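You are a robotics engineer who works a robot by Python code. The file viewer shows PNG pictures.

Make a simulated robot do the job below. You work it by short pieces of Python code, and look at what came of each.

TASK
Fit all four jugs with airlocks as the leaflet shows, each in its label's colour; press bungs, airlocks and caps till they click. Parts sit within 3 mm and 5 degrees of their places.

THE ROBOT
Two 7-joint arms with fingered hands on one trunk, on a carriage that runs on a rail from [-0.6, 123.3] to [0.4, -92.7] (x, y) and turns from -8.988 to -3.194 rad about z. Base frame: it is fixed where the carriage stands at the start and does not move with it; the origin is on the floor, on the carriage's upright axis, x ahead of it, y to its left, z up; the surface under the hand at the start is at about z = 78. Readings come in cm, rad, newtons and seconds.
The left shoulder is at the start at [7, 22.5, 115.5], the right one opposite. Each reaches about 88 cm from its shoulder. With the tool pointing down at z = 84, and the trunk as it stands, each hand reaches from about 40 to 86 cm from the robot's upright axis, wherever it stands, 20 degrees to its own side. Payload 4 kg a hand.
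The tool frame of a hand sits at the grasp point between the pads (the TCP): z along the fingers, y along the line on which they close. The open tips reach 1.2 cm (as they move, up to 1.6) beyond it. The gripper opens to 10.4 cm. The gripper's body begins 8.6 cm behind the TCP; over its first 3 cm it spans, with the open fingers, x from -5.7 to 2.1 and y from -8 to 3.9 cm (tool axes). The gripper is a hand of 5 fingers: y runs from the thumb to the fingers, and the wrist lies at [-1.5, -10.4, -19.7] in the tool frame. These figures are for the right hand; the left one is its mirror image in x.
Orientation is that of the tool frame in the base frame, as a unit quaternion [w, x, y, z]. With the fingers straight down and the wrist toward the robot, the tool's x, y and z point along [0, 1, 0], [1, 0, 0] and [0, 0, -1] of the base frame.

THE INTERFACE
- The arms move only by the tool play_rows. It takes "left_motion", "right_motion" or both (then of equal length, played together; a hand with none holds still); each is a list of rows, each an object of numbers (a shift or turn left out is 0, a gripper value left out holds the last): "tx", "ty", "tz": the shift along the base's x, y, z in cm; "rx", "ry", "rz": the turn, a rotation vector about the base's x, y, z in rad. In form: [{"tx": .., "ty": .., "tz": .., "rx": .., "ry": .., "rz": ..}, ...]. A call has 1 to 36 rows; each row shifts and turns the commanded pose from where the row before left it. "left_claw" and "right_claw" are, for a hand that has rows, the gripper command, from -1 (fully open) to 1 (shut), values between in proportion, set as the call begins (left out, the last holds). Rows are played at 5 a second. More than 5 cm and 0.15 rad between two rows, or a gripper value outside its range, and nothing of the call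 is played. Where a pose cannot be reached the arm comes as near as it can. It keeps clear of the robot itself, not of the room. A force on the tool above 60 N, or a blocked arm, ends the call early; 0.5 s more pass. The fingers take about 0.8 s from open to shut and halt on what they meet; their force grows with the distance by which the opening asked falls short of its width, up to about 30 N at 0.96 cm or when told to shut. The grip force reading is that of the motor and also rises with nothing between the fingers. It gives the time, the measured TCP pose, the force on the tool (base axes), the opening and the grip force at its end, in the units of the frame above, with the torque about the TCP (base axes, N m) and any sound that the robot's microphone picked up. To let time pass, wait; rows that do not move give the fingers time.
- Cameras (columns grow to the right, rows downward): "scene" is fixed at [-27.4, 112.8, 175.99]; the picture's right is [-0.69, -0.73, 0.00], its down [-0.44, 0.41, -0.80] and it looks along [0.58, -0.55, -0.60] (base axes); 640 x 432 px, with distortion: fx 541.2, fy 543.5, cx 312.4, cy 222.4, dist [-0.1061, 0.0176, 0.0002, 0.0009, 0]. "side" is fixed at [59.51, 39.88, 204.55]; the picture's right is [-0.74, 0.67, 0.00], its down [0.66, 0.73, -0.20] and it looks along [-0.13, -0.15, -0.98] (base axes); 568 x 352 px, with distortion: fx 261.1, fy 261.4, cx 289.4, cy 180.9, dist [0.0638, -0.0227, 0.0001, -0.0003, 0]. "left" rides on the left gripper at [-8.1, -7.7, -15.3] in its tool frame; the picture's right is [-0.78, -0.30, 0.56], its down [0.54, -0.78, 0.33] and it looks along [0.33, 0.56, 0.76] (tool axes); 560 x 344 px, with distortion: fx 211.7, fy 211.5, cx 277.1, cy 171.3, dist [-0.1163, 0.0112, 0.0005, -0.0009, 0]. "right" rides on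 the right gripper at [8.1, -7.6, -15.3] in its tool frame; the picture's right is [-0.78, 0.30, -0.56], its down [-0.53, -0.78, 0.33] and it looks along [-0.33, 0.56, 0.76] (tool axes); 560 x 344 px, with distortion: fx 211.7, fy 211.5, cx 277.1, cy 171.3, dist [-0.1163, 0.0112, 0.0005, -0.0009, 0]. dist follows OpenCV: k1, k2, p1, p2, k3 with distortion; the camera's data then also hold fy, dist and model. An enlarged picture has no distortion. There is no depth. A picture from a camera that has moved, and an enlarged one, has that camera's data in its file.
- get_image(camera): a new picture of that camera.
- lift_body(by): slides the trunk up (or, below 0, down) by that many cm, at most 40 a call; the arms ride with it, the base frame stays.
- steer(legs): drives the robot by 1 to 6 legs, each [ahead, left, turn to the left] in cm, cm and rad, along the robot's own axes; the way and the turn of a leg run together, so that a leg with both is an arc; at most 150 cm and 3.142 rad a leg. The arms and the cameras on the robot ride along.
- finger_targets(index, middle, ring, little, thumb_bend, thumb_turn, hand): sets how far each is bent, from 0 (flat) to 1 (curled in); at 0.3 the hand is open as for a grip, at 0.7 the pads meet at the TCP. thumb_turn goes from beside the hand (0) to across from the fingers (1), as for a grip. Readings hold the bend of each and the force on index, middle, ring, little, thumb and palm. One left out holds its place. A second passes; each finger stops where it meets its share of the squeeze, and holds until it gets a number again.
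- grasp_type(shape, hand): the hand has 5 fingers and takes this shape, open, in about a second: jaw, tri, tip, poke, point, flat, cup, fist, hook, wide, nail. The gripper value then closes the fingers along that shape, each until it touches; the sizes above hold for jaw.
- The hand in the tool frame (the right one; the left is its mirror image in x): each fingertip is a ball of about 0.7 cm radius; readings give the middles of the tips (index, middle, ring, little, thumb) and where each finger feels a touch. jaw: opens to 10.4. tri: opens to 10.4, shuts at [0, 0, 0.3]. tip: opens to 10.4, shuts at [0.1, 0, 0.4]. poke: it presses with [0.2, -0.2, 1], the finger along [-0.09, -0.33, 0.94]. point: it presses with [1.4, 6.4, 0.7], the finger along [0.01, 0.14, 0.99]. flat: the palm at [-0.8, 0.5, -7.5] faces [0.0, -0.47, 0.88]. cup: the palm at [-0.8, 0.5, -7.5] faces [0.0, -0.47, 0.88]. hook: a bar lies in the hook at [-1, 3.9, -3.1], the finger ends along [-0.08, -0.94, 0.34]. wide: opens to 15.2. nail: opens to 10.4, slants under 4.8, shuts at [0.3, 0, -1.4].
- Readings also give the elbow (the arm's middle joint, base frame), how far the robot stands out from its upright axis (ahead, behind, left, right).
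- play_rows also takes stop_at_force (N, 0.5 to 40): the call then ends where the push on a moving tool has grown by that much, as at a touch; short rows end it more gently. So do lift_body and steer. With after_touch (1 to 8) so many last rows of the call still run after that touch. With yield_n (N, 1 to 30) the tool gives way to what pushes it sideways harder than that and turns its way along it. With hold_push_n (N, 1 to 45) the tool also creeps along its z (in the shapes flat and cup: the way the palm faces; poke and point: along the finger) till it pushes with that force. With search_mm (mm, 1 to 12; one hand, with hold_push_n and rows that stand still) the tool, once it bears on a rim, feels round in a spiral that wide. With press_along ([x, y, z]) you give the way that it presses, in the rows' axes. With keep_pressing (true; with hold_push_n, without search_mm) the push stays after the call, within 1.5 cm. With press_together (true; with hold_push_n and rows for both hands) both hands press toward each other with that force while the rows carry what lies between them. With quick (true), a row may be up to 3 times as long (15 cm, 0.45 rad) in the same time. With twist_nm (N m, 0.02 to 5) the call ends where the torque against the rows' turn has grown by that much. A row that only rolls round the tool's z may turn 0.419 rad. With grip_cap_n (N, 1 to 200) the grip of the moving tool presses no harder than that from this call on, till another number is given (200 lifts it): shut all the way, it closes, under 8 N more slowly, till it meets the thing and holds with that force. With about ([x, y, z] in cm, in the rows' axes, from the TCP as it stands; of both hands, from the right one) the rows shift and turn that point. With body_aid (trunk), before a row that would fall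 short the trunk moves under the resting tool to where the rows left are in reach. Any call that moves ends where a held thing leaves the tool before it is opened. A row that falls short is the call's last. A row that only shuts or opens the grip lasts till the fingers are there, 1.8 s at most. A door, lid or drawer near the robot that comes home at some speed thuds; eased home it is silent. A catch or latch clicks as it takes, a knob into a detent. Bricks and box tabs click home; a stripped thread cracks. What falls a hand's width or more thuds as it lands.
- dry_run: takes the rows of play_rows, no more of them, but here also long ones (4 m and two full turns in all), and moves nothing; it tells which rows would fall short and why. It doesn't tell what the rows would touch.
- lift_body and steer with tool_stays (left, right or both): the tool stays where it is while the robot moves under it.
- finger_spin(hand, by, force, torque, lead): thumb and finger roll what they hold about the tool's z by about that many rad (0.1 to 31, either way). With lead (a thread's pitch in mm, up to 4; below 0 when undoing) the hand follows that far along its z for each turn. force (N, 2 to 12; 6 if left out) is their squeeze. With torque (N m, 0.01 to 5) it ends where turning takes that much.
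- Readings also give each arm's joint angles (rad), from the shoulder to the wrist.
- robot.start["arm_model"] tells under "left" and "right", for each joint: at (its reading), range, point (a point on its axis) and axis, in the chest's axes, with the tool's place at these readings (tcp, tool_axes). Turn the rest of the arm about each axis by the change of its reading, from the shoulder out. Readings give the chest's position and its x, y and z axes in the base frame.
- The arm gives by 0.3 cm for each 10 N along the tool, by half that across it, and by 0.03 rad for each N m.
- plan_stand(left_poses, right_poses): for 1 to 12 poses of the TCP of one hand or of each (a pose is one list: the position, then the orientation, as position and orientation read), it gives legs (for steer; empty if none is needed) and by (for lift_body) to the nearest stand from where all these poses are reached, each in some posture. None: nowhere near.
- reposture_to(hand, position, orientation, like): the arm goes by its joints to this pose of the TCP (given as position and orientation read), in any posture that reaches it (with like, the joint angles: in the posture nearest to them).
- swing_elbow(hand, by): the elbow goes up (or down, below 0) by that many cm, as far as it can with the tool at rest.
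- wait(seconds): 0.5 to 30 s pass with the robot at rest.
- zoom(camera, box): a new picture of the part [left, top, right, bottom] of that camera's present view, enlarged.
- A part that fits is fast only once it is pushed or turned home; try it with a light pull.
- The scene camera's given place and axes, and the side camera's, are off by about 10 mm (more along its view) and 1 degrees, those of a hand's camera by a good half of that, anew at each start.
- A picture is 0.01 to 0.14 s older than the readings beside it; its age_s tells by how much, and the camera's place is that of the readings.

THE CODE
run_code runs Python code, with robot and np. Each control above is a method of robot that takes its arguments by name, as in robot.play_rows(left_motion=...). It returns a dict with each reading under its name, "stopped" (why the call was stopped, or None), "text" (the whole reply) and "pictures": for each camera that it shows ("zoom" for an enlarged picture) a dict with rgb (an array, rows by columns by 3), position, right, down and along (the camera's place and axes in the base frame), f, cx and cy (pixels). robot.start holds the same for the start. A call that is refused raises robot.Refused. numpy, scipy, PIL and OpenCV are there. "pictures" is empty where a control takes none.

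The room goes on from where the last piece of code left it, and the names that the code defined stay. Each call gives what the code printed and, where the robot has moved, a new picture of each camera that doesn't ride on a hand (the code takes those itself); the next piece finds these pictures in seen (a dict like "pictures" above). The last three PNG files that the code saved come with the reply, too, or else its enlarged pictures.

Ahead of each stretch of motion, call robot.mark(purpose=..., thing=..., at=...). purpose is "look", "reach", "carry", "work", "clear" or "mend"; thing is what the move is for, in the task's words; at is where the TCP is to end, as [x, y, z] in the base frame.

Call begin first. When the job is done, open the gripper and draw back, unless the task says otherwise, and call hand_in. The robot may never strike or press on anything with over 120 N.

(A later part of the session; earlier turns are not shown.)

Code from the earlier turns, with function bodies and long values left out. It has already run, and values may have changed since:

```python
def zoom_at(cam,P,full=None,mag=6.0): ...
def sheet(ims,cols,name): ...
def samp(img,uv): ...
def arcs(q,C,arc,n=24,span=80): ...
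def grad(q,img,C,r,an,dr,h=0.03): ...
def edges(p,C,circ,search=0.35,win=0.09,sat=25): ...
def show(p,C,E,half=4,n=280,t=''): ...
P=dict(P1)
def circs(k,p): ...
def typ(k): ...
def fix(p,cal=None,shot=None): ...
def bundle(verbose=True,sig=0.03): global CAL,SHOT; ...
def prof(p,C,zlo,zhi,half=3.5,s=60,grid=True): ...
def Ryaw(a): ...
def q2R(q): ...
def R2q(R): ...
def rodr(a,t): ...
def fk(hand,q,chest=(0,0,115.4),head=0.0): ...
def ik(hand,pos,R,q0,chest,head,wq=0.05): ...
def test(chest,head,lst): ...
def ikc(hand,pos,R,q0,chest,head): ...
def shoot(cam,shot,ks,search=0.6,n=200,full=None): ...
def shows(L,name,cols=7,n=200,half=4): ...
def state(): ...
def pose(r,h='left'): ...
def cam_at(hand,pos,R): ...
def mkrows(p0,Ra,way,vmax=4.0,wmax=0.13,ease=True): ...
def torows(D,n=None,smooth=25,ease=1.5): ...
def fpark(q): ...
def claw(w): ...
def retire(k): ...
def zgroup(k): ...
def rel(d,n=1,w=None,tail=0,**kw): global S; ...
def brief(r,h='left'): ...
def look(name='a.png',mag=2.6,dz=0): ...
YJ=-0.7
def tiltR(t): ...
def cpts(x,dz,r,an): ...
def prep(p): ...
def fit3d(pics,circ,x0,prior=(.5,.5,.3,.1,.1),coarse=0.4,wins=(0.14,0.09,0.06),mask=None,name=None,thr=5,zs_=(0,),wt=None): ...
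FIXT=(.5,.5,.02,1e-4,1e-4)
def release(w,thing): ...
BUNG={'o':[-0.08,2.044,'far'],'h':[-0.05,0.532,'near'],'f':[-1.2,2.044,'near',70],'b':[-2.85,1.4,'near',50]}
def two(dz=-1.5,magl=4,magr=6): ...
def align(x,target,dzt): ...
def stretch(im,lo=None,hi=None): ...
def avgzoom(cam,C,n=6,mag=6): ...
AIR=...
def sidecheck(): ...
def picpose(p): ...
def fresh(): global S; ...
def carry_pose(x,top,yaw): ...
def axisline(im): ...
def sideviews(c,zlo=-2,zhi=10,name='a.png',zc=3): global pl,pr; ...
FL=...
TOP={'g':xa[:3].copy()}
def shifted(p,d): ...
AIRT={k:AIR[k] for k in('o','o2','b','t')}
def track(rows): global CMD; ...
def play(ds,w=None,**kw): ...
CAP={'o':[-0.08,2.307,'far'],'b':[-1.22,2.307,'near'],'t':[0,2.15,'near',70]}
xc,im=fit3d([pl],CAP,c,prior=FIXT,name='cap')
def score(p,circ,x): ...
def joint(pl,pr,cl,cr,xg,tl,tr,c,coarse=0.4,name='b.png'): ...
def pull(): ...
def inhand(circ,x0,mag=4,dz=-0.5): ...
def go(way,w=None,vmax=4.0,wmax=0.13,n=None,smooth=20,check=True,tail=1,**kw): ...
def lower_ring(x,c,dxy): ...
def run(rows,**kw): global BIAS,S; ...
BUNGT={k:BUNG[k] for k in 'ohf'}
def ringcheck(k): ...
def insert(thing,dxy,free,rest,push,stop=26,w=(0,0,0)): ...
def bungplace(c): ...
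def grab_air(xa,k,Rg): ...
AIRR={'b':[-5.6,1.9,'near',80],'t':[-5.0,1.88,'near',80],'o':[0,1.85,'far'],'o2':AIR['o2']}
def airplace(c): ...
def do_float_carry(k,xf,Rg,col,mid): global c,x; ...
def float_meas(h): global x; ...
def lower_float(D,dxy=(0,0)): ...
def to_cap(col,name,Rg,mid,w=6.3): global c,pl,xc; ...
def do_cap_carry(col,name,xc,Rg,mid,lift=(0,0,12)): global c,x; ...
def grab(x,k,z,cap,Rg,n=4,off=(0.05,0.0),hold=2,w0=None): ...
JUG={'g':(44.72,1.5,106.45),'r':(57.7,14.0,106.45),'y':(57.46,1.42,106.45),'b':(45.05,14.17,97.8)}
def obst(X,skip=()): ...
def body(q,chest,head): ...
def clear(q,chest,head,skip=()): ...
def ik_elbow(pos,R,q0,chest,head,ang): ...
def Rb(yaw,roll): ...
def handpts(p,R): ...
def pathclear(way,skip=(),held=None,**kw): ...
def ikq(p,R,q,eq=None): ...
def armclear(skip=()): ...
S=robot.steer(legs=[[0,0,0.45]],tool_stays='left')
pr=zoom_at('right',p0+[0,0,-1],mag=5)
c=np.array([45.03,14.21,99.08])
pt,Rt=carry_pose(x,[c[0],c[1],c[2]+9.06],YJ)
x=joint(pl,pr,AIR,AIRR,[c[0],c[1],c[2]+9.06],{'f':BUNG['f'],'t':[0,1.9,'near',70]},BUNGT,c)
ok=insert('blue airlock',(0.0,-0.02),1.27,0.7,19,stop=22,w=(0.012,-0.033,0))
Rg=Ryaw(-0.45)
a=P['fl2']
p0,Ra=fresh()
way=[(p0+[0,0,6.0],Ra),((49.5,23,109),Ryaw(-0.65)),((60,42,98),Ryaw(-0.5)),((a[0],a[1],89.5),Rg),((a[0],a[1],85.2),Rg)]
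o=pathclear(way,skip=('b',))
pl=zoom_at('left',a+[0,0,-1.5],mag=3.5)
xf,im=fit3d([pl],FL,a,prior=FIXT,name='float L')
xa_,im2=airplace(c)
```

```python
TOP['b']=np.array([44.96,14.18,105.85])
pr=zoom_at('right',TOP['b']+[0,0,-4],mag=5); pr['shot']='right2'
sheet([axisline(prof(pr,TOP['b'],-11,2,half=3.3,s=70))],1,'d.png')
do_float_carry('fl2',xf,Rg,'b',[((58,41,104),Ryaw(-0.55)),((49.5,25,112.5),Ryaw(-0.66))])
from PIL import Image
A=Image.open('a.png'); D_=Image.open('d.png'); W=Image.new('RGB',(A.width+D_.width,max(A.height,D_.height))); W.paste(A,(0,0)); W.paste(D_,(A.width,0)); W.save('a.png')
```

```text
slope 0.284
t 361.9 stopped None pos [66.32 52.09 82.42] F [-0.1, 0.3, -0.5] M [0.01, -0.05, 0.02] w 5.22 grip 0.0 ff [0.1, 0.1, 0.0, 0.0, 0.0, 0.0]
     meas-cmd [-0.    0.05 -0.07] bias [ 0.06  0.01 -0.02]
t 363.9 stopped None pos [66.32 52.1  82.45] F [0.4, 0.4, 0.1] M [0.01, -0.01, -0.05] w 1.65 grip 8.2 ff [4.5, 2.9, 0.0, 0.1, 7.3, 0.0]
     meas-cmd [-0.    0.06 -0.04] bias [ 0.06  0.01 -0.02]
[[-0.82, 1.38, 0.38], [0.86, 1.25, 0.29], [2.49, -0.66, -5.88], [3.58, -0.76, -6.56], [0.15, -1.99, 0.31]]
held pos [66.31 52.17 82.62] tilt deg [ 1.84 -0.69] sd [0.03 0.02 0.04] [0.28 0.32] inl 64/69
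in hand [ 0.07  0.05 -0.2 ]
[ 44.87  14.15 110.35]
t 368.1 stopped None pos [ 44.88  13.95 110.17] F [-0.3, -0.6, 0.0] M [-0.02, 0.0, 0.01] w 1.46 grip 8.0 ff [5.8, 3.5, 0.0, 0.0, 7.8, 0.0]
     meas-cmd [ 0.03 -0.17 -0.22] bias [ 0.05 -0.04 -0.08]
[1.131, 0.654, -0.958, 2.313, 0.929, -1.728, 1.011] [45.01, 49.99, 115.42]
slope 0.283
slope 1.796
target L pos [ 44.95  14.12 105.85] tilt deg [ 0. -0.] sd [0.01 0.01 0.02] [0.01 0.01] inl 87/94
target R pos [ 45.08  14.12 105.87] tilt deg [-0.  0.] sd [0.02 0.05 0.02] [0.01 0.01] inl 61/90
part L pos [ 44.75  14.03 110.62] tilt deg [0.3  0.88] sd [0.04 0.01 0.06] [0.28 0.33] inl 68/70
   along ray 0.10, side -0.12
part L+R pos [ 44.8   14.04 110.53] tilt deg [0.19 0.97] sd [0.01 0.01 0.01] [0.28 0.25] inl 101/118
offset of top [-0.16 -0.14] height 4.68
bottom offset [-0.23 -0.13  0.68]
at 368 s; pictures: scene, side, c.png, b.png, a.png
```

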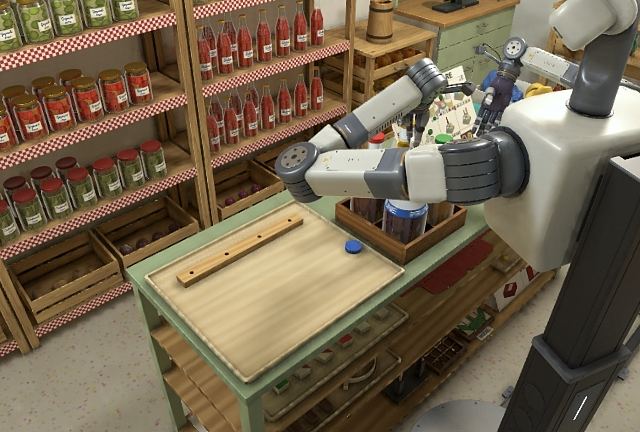

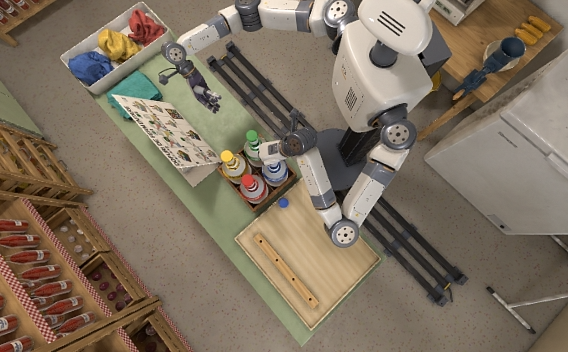

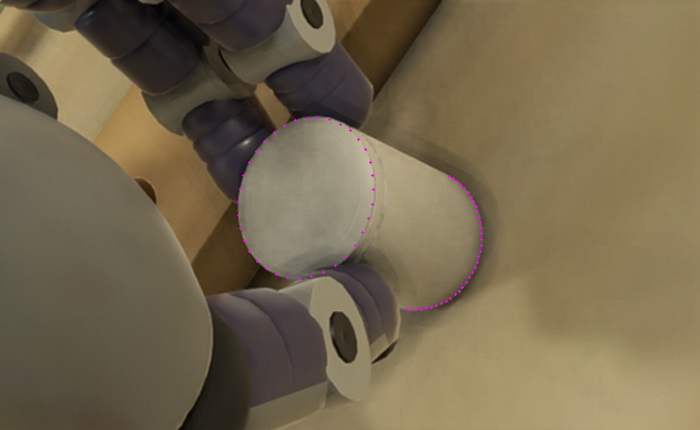

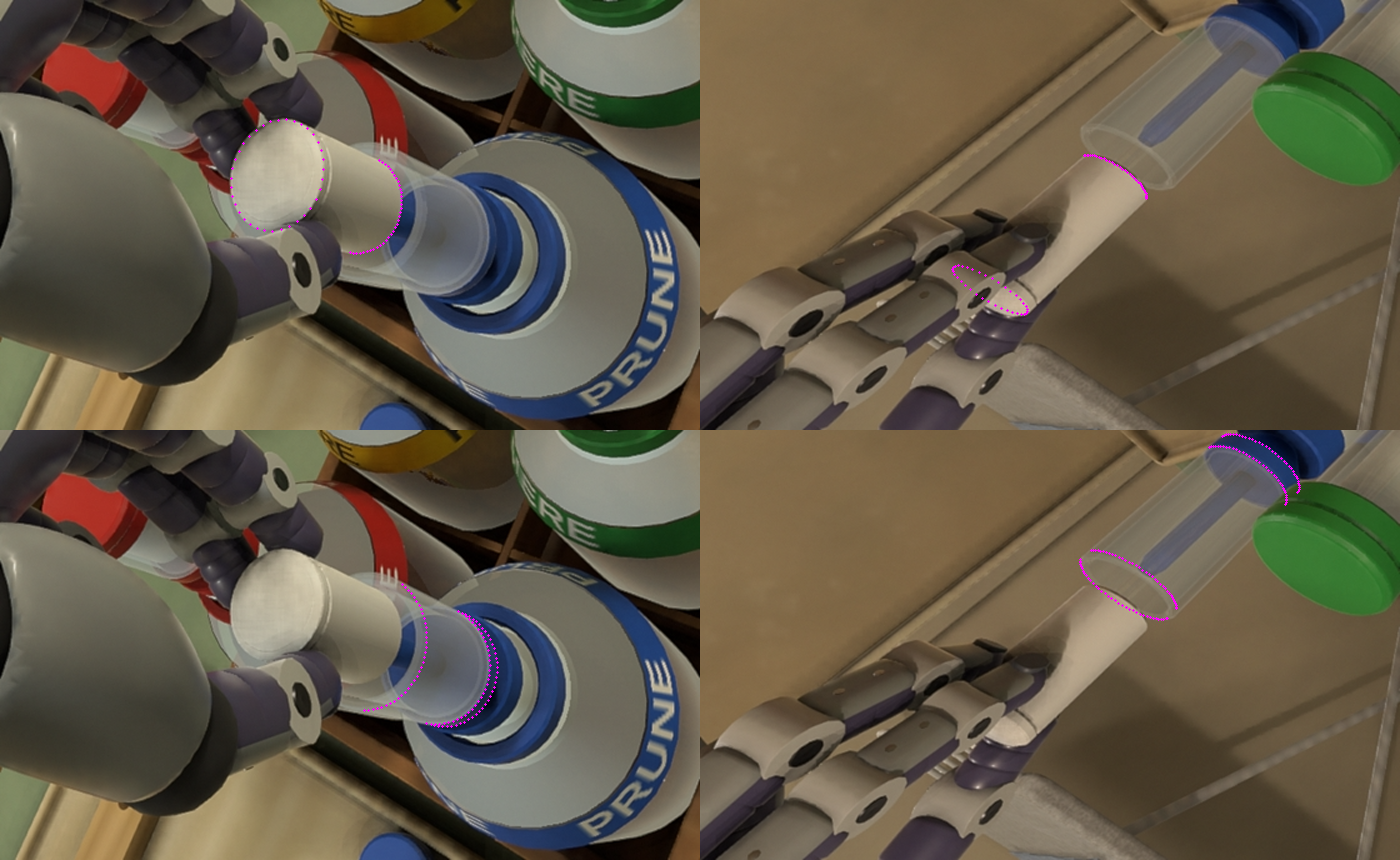

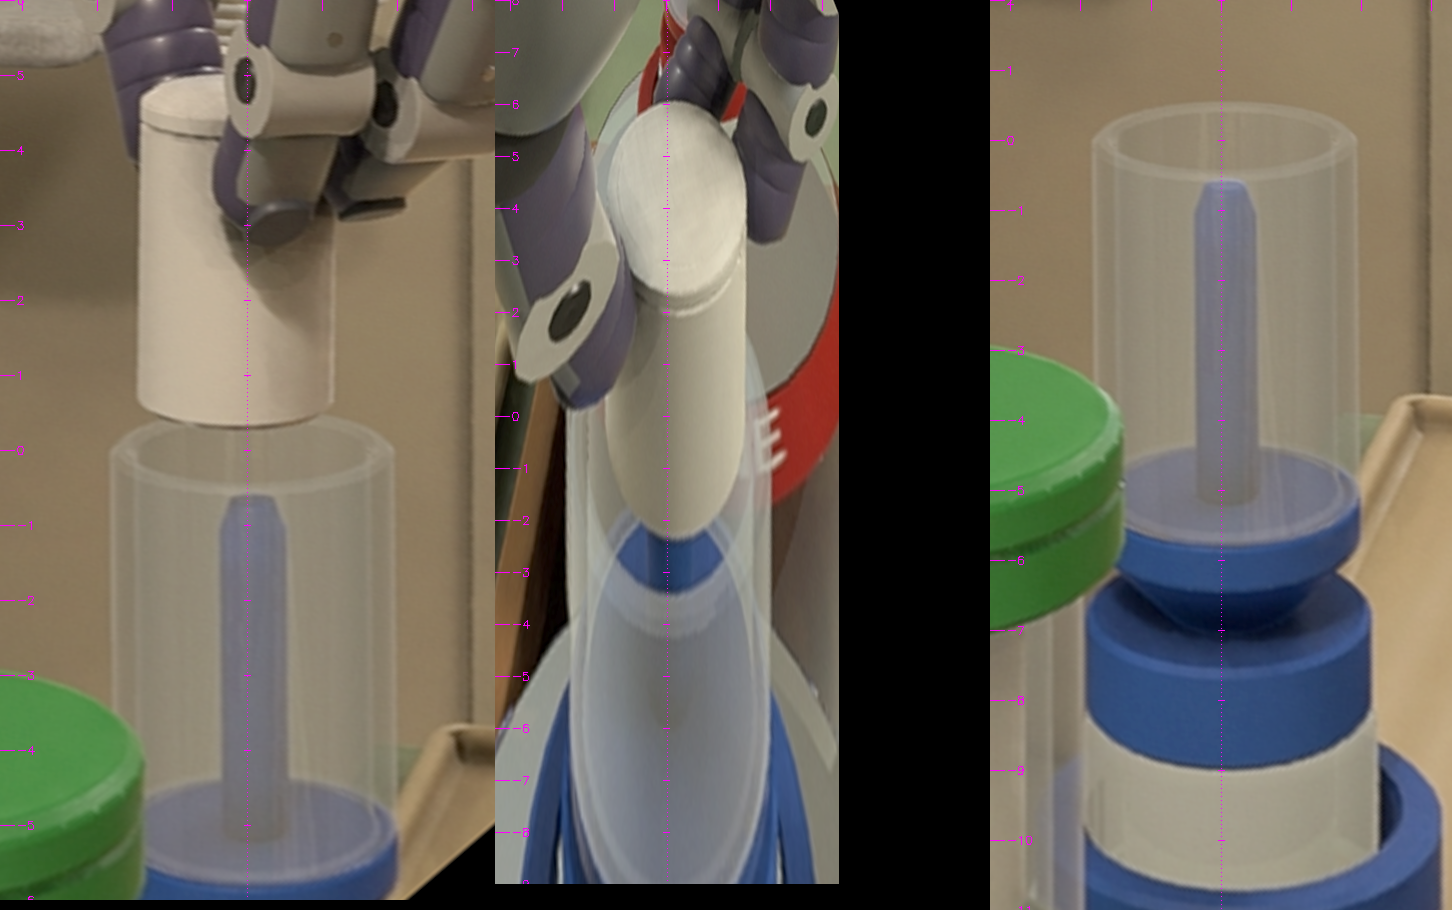

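```python
lower_float(4.68-1.68,(0.22,0.12))
```

```text
t 369.9 stopped None pos [ 45.17  14.22 107.46] F [0.3, -0.1, -0.3] M [0.0, -0.01, -0.02] w 1.46 grip 5.4 ff [5.3, 3.0, 0.1, 0.1, 6.0, 0.0]
     meas-cmd [ 0.1  -0.02  0.07] bias [ 0.06 -0.04 -0.03]
slope 0.284
slope 1.578
at 370 s; pictures: scene, side, a.png
```

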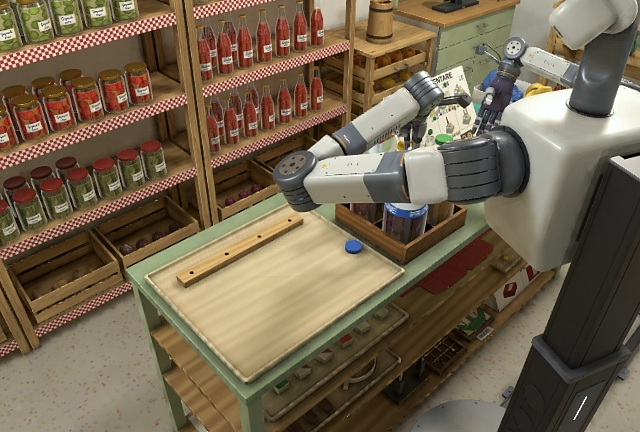

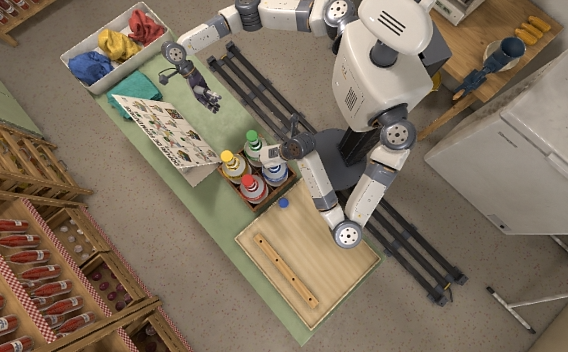

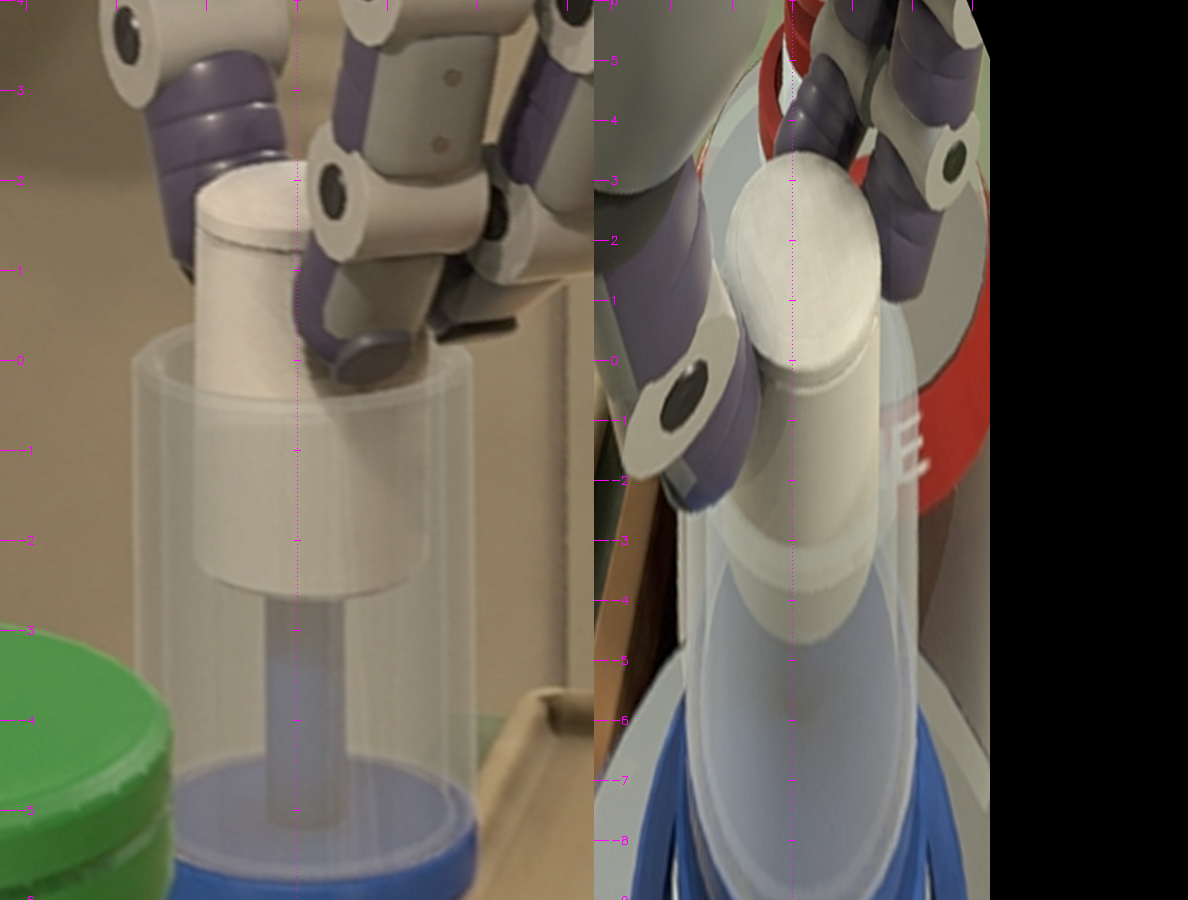

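```python
JUG['b']=(45.0,14.2,106.45)
a=P['cap_b']; p0,Ra=pose(S)
for yaw,roll in [(-0.15,0.0),(-0.15,0.06),(-0.17,0.05),(-0.12,0.09),(-0.2,0.05)]:
    Rg=Rb(yaw,roll)
    way=[(p0+[0,0,3.8],Ra),((50,23,110.5),Rb(-0.35,roll)),((a[0],a[1]+0.3,103),Rg),([a[0],a[1],88],Rg),([a[0],a[1],79.92],Rg)]
    o=pathclear(way); print(yaw,roll,sorted(k[1] for k in o[3:])[:2],o[-1])
    T=np.array([a[0],a[1],79.92]); print('    index tip',T+Rg@np.array([-0.8,3.55,0.4]),'cam',T+Rg@np.array([-8.66,-8.6,-16.55]))
ps=zoom_at('side',a); 
xs,im=fit3d([ps],CAP,a,prior=FIXT,name='cap side'); sheet(im,1,'a.png'); print(CAP)
```

```text
-0.15 0.0 [(1.4, 'palm', 'crate'), (1.8, 'palm', 'crate')] ([51.5, 27.0, 79.9], (1.4, 'palm', 'crate'))
    index tip [54.87 25.68 79.52] cam [41.68 19.73 96.47]
-0.15 0.06 [(1.7, 'palm', 'crate'), (2.1, 'fing', 'crate')] ([51.5, 27.0, 79.9], (1.7, 'palm', 'crate'))
    index tip [54.86 25.66 79.57] cam [41.83 20.72 96.96]
-0.17 0.05 [(1.7, 'palm', 'crate'), (2.0, 'fing', 'crate')] ([51.5, 27.0, 79.9], (1.7, 'palm', 'crate'))
    index tip [54.84 25.6  79.56] cam [41.68 20.75 96.88]
-0.12 0.09 [(1.8, 'palm', 'crate'), (2.1, 'palm', 'crate')] ([51.5, 27.0, 79.9], (1.8, 'palm', 'crate'))
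    index tip [54.9  25.75 79.59] cam [42.08 20.95 97.18]
-0.2 0.05 [(1.9, 'fing', 'crate'), (1.9, 'fing', 'crate')] ([51.5, 27.0, 79.9], (1.9, 'fing', 'crate'))
    index tip [54.79 25.5  79.56] cam [41.49 21.05 96.88]
cap side pos [51.48 27.   79.85] tilt deg [-0. -0.] sd [0.01 0.01 0.02] [0.01 0.01] inl 42/50
{'o': [-0.08, 2.307, 'far'], 'b': [-1.22, 2.307, 'near'], 't': [0, 2.15, 'near', 70]}
at 370 s; pictures: a.png
```

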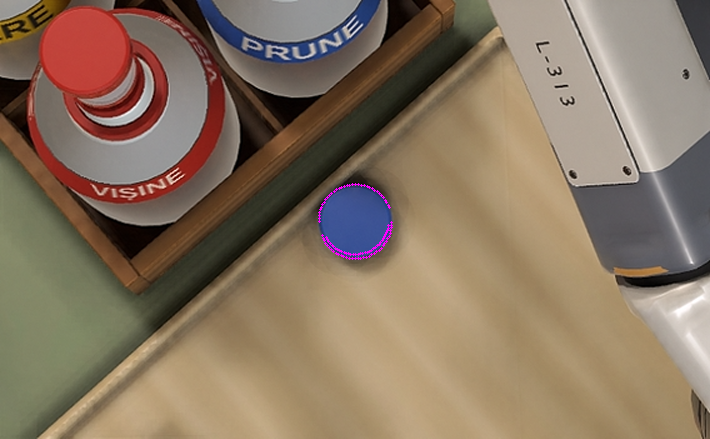

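```python
Rg=Rb(-0.14,0.07)
to_cap('b','blue cap',Rg,[((50,23,110.5),Rb(-0.35,0.06)),((a[0],a[1]+0.3,103),Rg)],w=5.9)
armclear()
g=robot.get_image(camera='left')['pictures']['left']; Image.fromarray(g['rgb']).resize((1120,688)).save('c.png')
```

```text
t 371.4 stopped None pos [ 45.14  14.21 107.47] F [0.5, 0.3, 0.1] M [-0.04, -0.01, -0.01] w 5.94 grip 0.1 ff [0.0, 0.0, 0.1, 0.0, 0.0, 0.0]
     meas-cmd [ 0.07 -0.03  0.08] bias [ 0.06 -0.04 -0.03]
slope 0.284
slope 1.576
t 374.5 stopped None pos [51.49 26.98 82.68] F [-0.5, -0.3, -0.3] M [-0.01, 0.01, 0.02] w 5.92 grip 0.1 ff [0.0, 0.0, 0.1, 0.1, 0.1, 0.1]
     meas-cmd [ 0.04 -0.09 -0.04] bias [ 0.06 -0.05 -0.04]
[0.496, 0.953, -1.11, 2.056, 0.225, -1.196, 1.414] [33.74, 62.09, 108.2]
cap pos [51.57 27.08 79.85] tilt deg [-0.  0.] sd [0.01 0.01 0.02] [0.01 0.01] inl 58/95
[51.48 27.   79.85] [51.52 27.08 82.71]
  elbow [33.74, 62.09, 108.2] [(2.5, 'fing', 'crate'), (3.1, 'palm', 'crate'), (3.2, 'cam', 'b')] [(9.8, 'wrist', 'b'), (10.4, 'fore', 'b')]
at 375 s; pictures: scene, side, b.png, a.png, c.png
```

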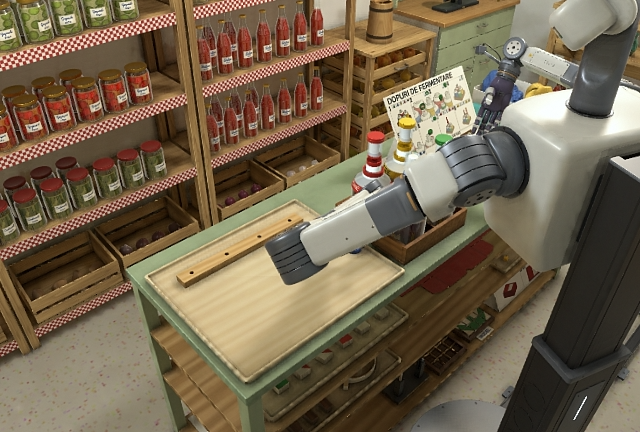

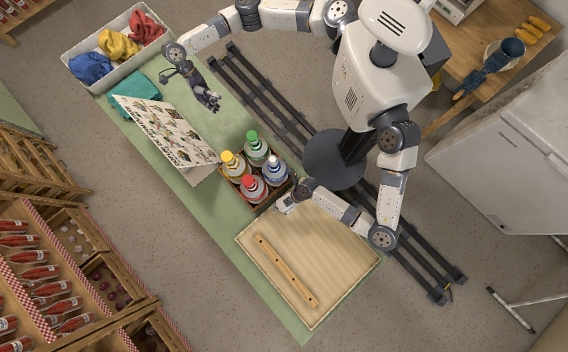

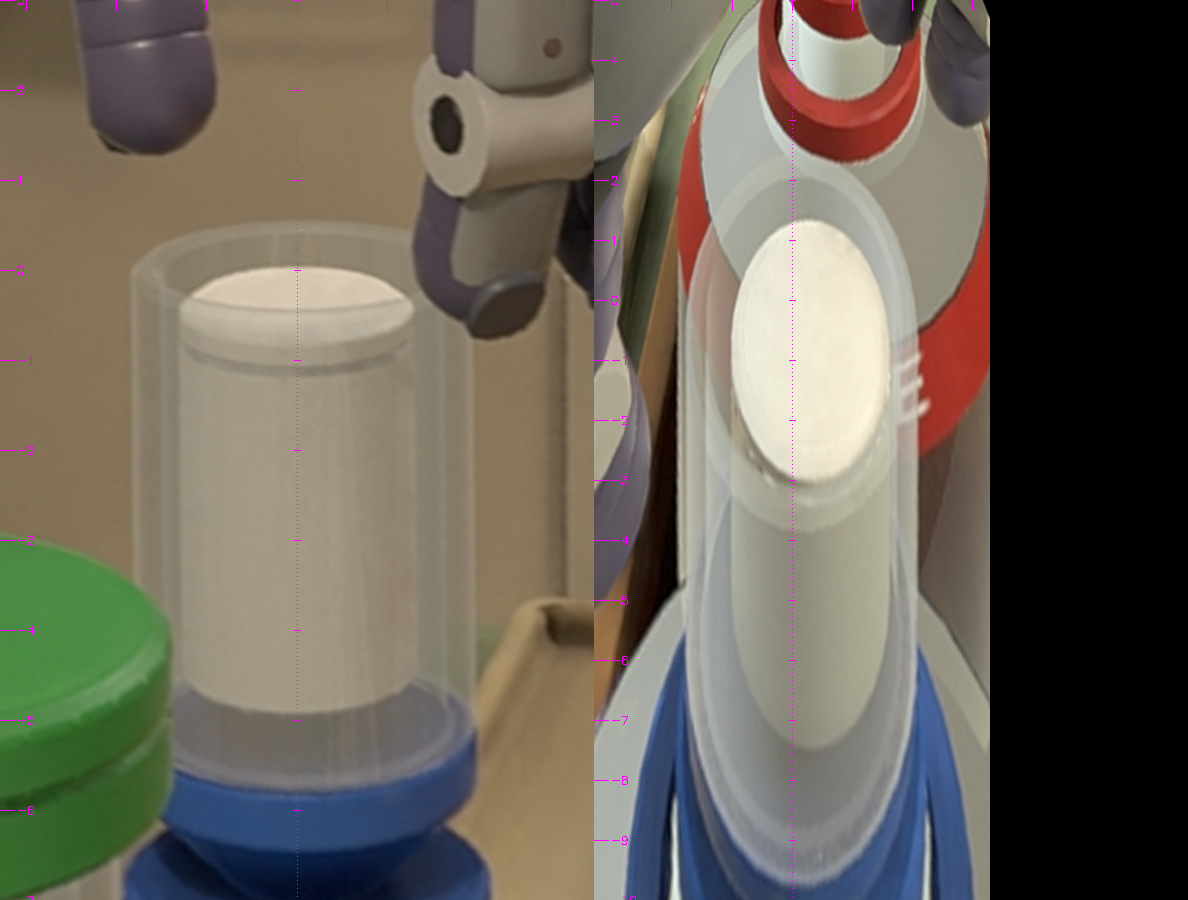

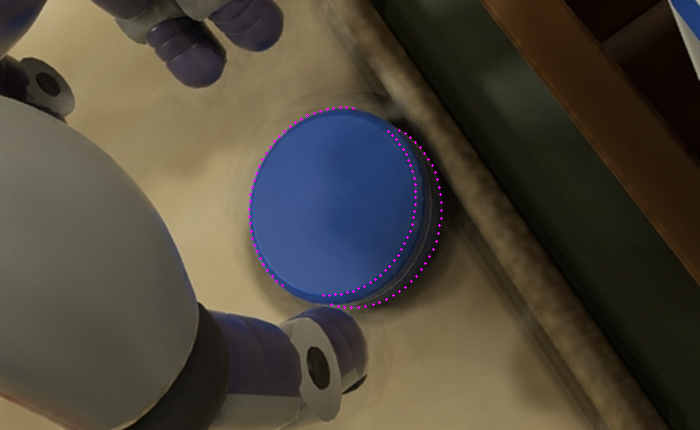

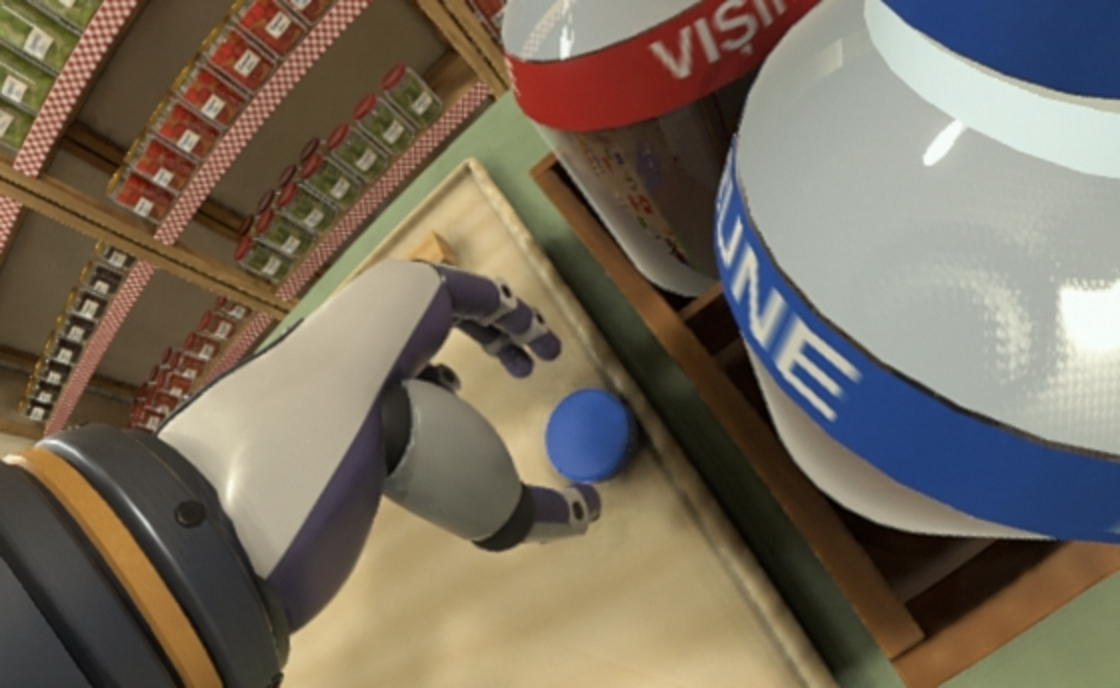

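```python
do_cap_carry('b','blue cap',xc,Rg,[((50.3,24,110.5),Rb(-0.36,0.06))],lift=(0,0.3,23))
```

```text
t 375.6 stopped None pos [51.61 26.86 79.89] F [0.5, -0.5, -1.0] M [0.03, 0.04, -0.01] w 5.92 grip 0.0 ff [0.0, 0.0, 0.1, 0.0, 0.1, 0.0]
     meas-cmd [ 0.16 -0.16 -0.06] bias [ 0.09 -0.09 -0.04]
t 377.2 stopped None pos [51.61 26.87 79.92] F [0.3, 0.1, -0.4] M [0.01, 0.01, 0.02] w 3.59 grip 25.3 ff [12.6, 9.0, 0.0, 0.0, 21.9, 0.1]
     meas-cmd [ 0.16 -0.15 -0.03] bias [ 0.09 -0.09 -0.04]
[[-1.07, 2.5, 0.4], [1.01, 2.38, 0.28], [2.54, -0.69, -5.86], [3.61, -0.77, -6.46], [0.07, -2.84, 0.24]]
held pos [51.83 26.91 79.88] tilt deg [0.95 0.89] sd [0.02 0.02 0.04] [0.56 0.58] inl 83/95
in hand [-0.02  0.22  0.07]
[ 44.81  14.33 107.92]
t 380.8 stopped None pos [ 44.79  14.36 107.83] F [0.4, -0.2, -0.4] M [0.01, 0.02, 0.0] w 3.49 grip 18.0 ff [10.5, 8.1, 0.0, 0.0, 17.3, 0.0]
     meas-cmd [ 0.09 -0.05 -0.12] bias [ 0.09 -0.08 -0.07]
[1.054, 0.721, -0.97, 2.335, 0.89, -1.616, 1.016] [44.07, 52.12, 114.07]
slope 0.284
slope 1.697
target L pos [ 45.05  14.1  105.85] tilt deg [0. 0.] sd [0.01 0.01 0.02] [0.01 0.01] inl 64/67
target R pos [ 45.06  14.15 105.86] tilt deg [-0.  0.] sd [0.02 0.05 0.02] [0.01 0.01] inl 72/91
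part L pos [ 44.69  14.32 108.  ] tilt deg [-0.24  1.43] sd [0.03 0.01 0.05] [0.62 0.53] inl 78/88
   along ray 0.14, side -0.12
part L+R pos [ 44.72  14.3  107.92] tilt deg [2.66 0.66] sd [0.01 0.01 0.01] [0.22 0.3 ] inl 106/149
offset of top [-0.24  0.12] height 2.07
at 381 s; pictures: scene, side, c.png, a.png, b.png
```

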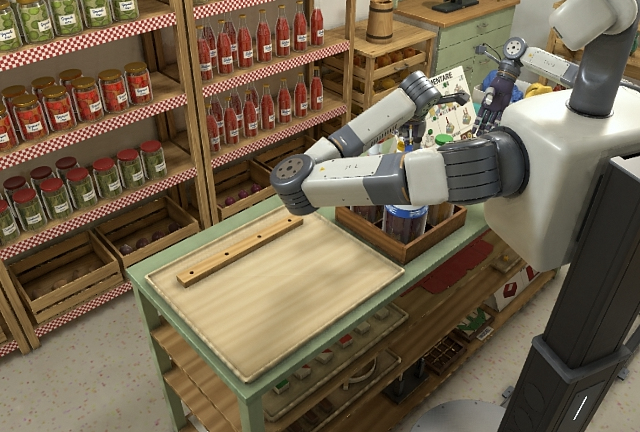

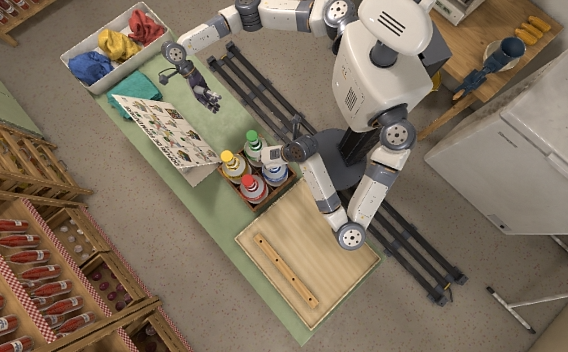

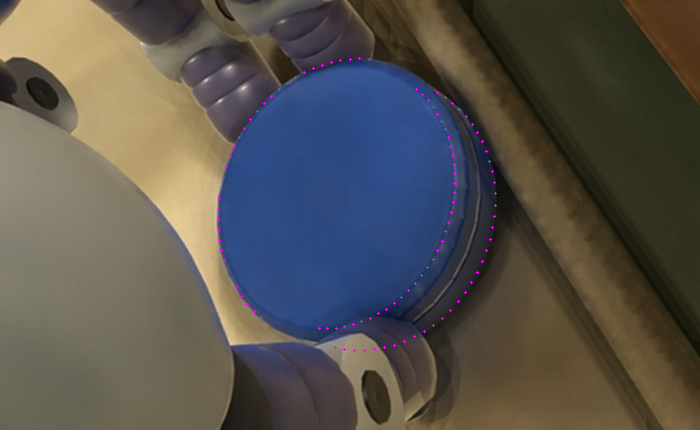

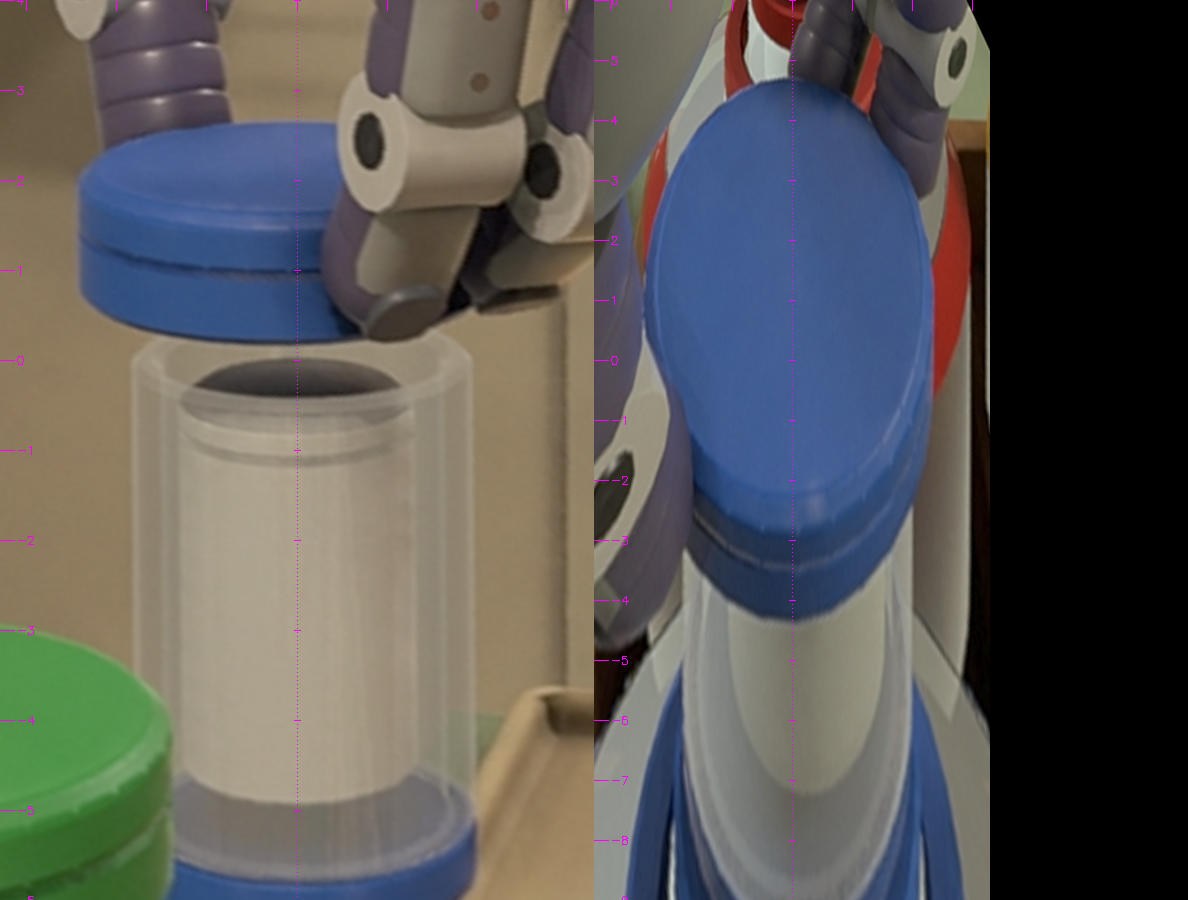

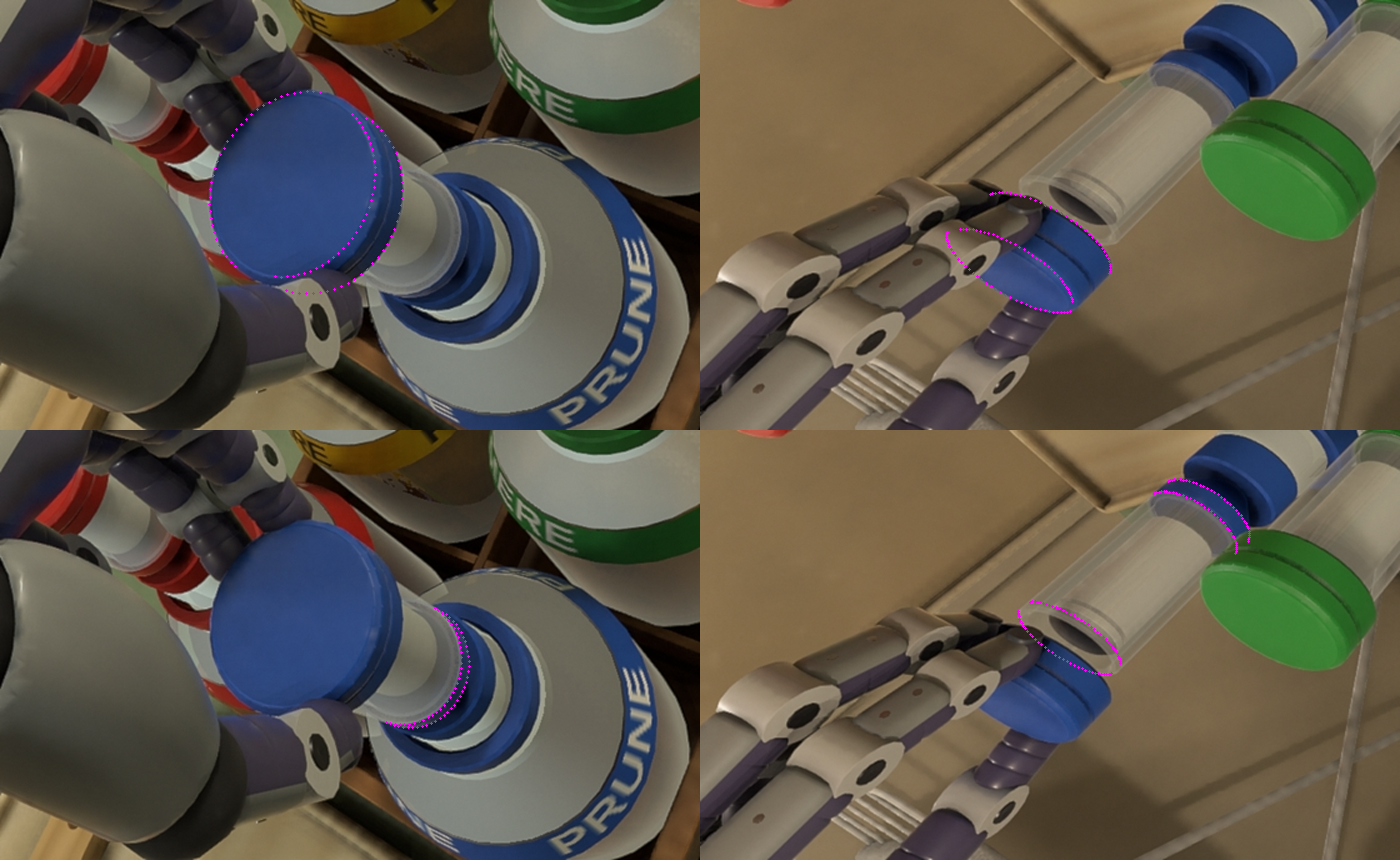

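```python
ok=insert('blue cap',(0.2,-0.11),2.07-1.0,0.4,18,stop=22,w=(-0.022,-0.008,0))
print('snap',ok)
if ok: pull()
sideviews(c,zlo=-6,zhi=4,zc=-1)
```

```text
t 382.2 stopped None pos [ 44.98  14.36 106.76] F [-0.1, -0.1, -0.4] M [-0.01, 0.0, 0.02] w 3.48 grip 18.2 ff [10.4, 8.5, 0.0, 0.1, 17.7, 0.1]
     meas-cmd [ 0.08  0.06 -0.12] bias [ 0.09 -0.04 -0.08]
t 384.4 stopped None pos [ 44.99  14.28 106.08] F [2.0, 0.7, 16.5] M [-0.05, 0.02, 0.1] w 3.38 grip 25.6 ff [16.9, 11.0, 0.0, 0.0, 24.9, 0.0]
   >> heard: snap
     meas-cmd [ 0.09 -0.02  0.72] bias [ 0.09 -0.04 -0.08]
snap True
t 386.6 stopped None pos [ 44.9   14.34 106.7 ] F [0.6, 0.5, -0.4] M [0.02, -0.02, -0.04] w 3.29 grip 26.3 ff [16.1, 10.6, 0.1, 0.0, 24.2, 0.0]
   >> heard: pop
     meas-cmd [ 0.    0.04 -0.04] bias [ 0.06 -0.01 -0.07]
PULL UNCLEAR 0.62
slope 0.284
slope 1.581
at 387 s; pictures: scene, side, a.png
```

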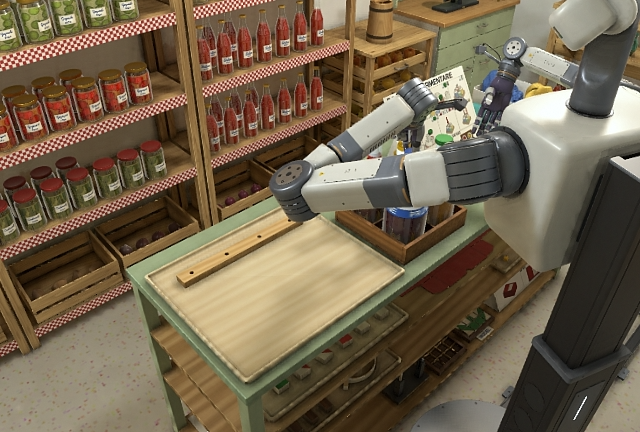

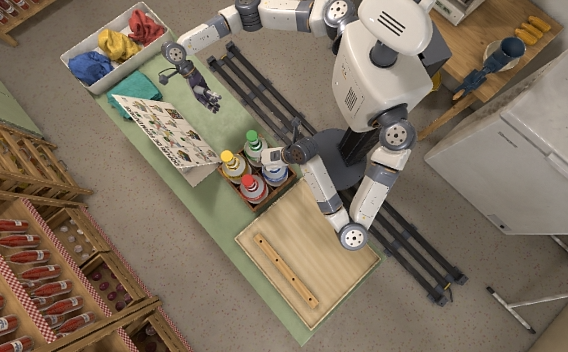

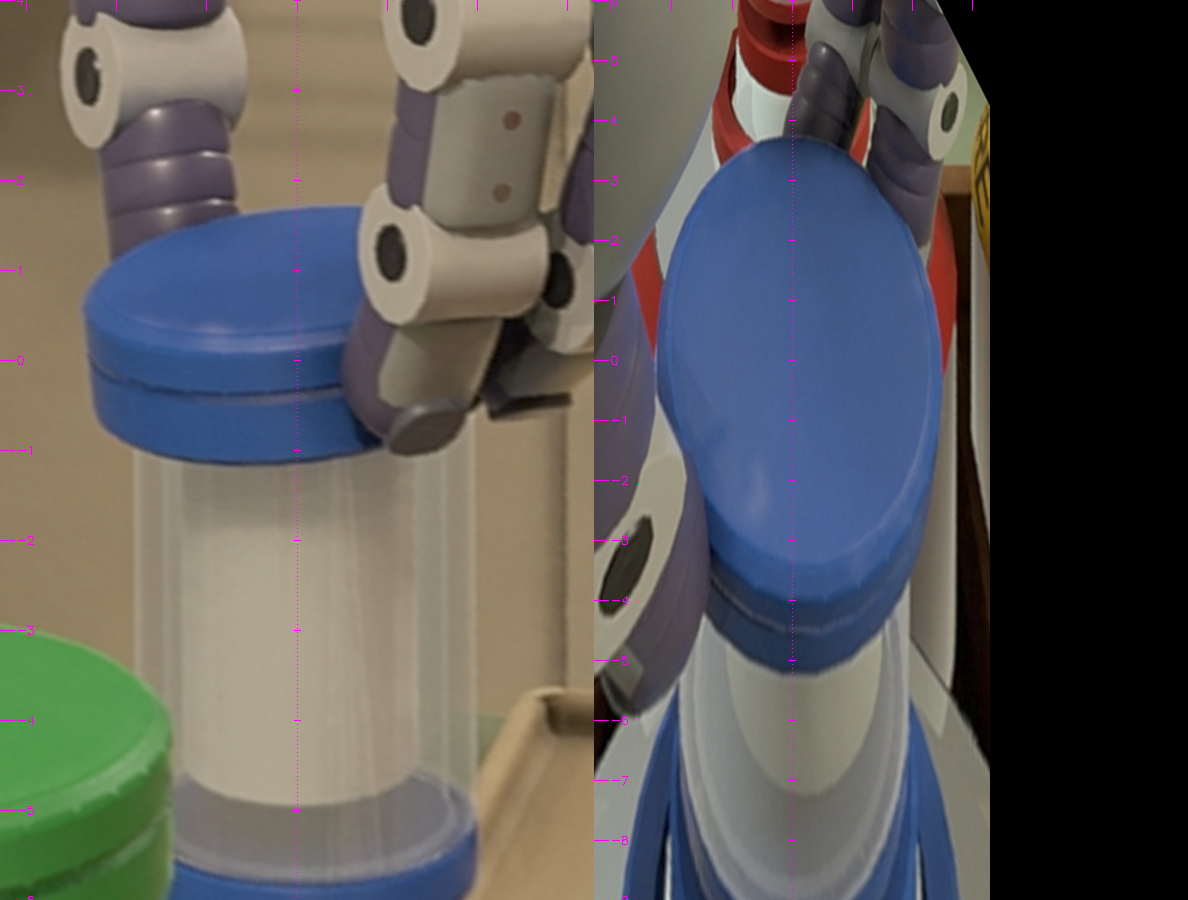

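```python
x=joint(pl,pr,CAP,CAP,[c[0],c[1],c[2]+0.95,0.05,-0.1],{k:AIR[k] for k in('b','t')},AIRT,c) if False else None
for g in ([0.03,-0.1],[0.08,-0.08],[0.0,-0.12]):
    try:
        y,im=fit3d([pl,pr],[CAP,CAP],np.r_[c[0],c[1],c[2]+0.95,g],prior=(.5,.5,.3,.1,.1),coarse=0.2,name='cap')
    except Exception as e: print(e)
sheet(im,2,'b.png')
pr2=zoom_at('right',TOP['b']+[0,0,-4],mag=5); pr2['shot']='right2'
sheet([axisline(prof(pr2,TOP['b'],-11,2,half=3.3,s=70))],1,'a.png')
print(S['left_fingertips'],S['left_finger forces'])
```

```text
cap pos [ 44.86  14.06 106.82] tilt deg [ 4.   -3.69] sd [0.01 0.01 0.01] [0.34 0.33] inl 107/129
cap pos [ 44.86  14.04 106.83] tilt deg [ 6.57 -3.1 ] sd [0.01 0.01 0.01] [0.22 0.29] inl 119/149
cap pos [ 44.83  14.13 106.84] tilt deg [ 0.6  -5.93] sd [0.01 0.01 0.01] [0.27 0.35] inl 77/114
slope 0.284
[[-0.81, 2.6, 0.41], [0.99, 2.32, 0.27], [2.51, -0.4, -6.59], [3.66, -0.5, -7.11], [-0.12, -2.79, 0.31]] [16.1, 10.6, 0.1, 0.0, 24.2, 0.0]
at 387 s; pictures: b.png, a.png
```

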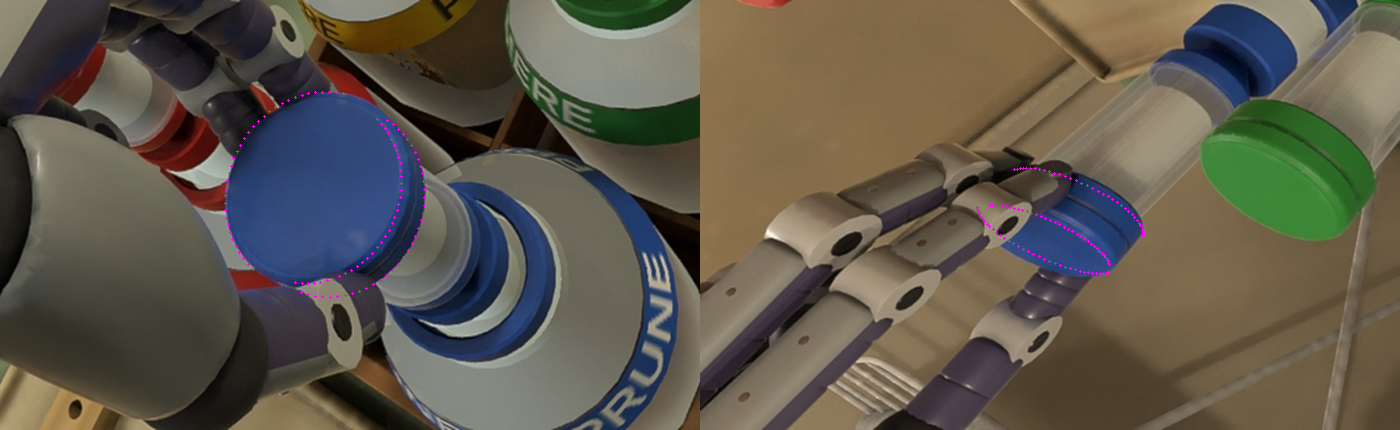

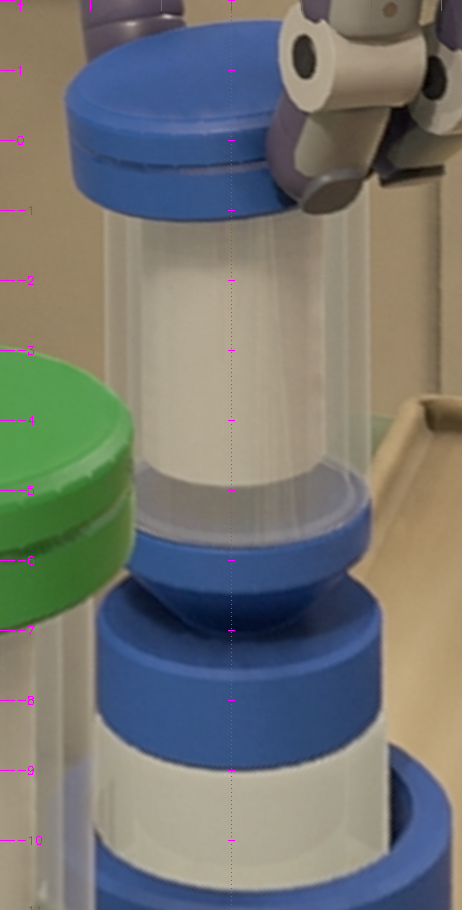

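```python
p0,Ra=fresh()
robot.mark(purpose='mend',thing='blue cap',at=[float(p0[0]),float(p0[1]),float(p0[2]+1.3)])
play([(0,0,0.3),(0.02,0.02,0.45,-0.03,0.024,0),(0.03,0.03,0.4,-0.04,0.03,0),(0.02,0.02,0.15,-0.02,0.016,0),(0,0,0),(0,0,0)],stop_at_force=6)
sideviews(c,zlo=-6,zhi=4,zc=-1)
x=joint(pl,pr,CAP,CAP,[c[0],c[1],c[2]+2.2],{k:AIR[k] for k in('b','t')},AIRT,c)
print(S['left_fingertips'])
```

```text
t 388.1 stopped None pos [ 45.02  14.34 108.05] F [0.1, 1.2, 0.8] M [-0.01, 0.02, 0.01] w 3.28 grip 26.3 ff [15.7, 11.6, 0.0, 0.0, 24.9, 0.0]
     meas-cmd [ 0.05 -0.03  0.01] bias [ 0.06 -0.02 -0.04]
slope 0.284
slope 1.973
target L pos [ 44.97  14.01 105.85] tilt deg [-0.  0.] sd [0.01 0.01 0.02] [0.01 0.01] inl 61/66
target R pos [ 45.08  14.08 105.88] tilt deg [0. 0.] sd [0.02 0.05 0.02] [0.01 0.01] inl 61/94
part L pos [ 44.95  14.19 108.27] tilt deg [-2.01  1.05] sd [0.03 0.01 0.05] [0.65 0.54] inl 80/89
   along ray 0.10, side -0.06
part L+R pos [ 45.02  14.17 108.14] tilt deg [-1.59 -0.54] sd [0.01 0.01 0.01] [0.27 0.3 ] inl 90/142
offset of top [ 0.06 -0.01] height 2.29
[[-0.81, 2.6, 0.41], [1.03, 2.3, 0.39], [2.51, -0.4, -6.59], [3.66, -0.5, -7.11], [0.02, -2.73, 0.35]]
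at 388 s; pictures: scene, side, a.png, b.png
```

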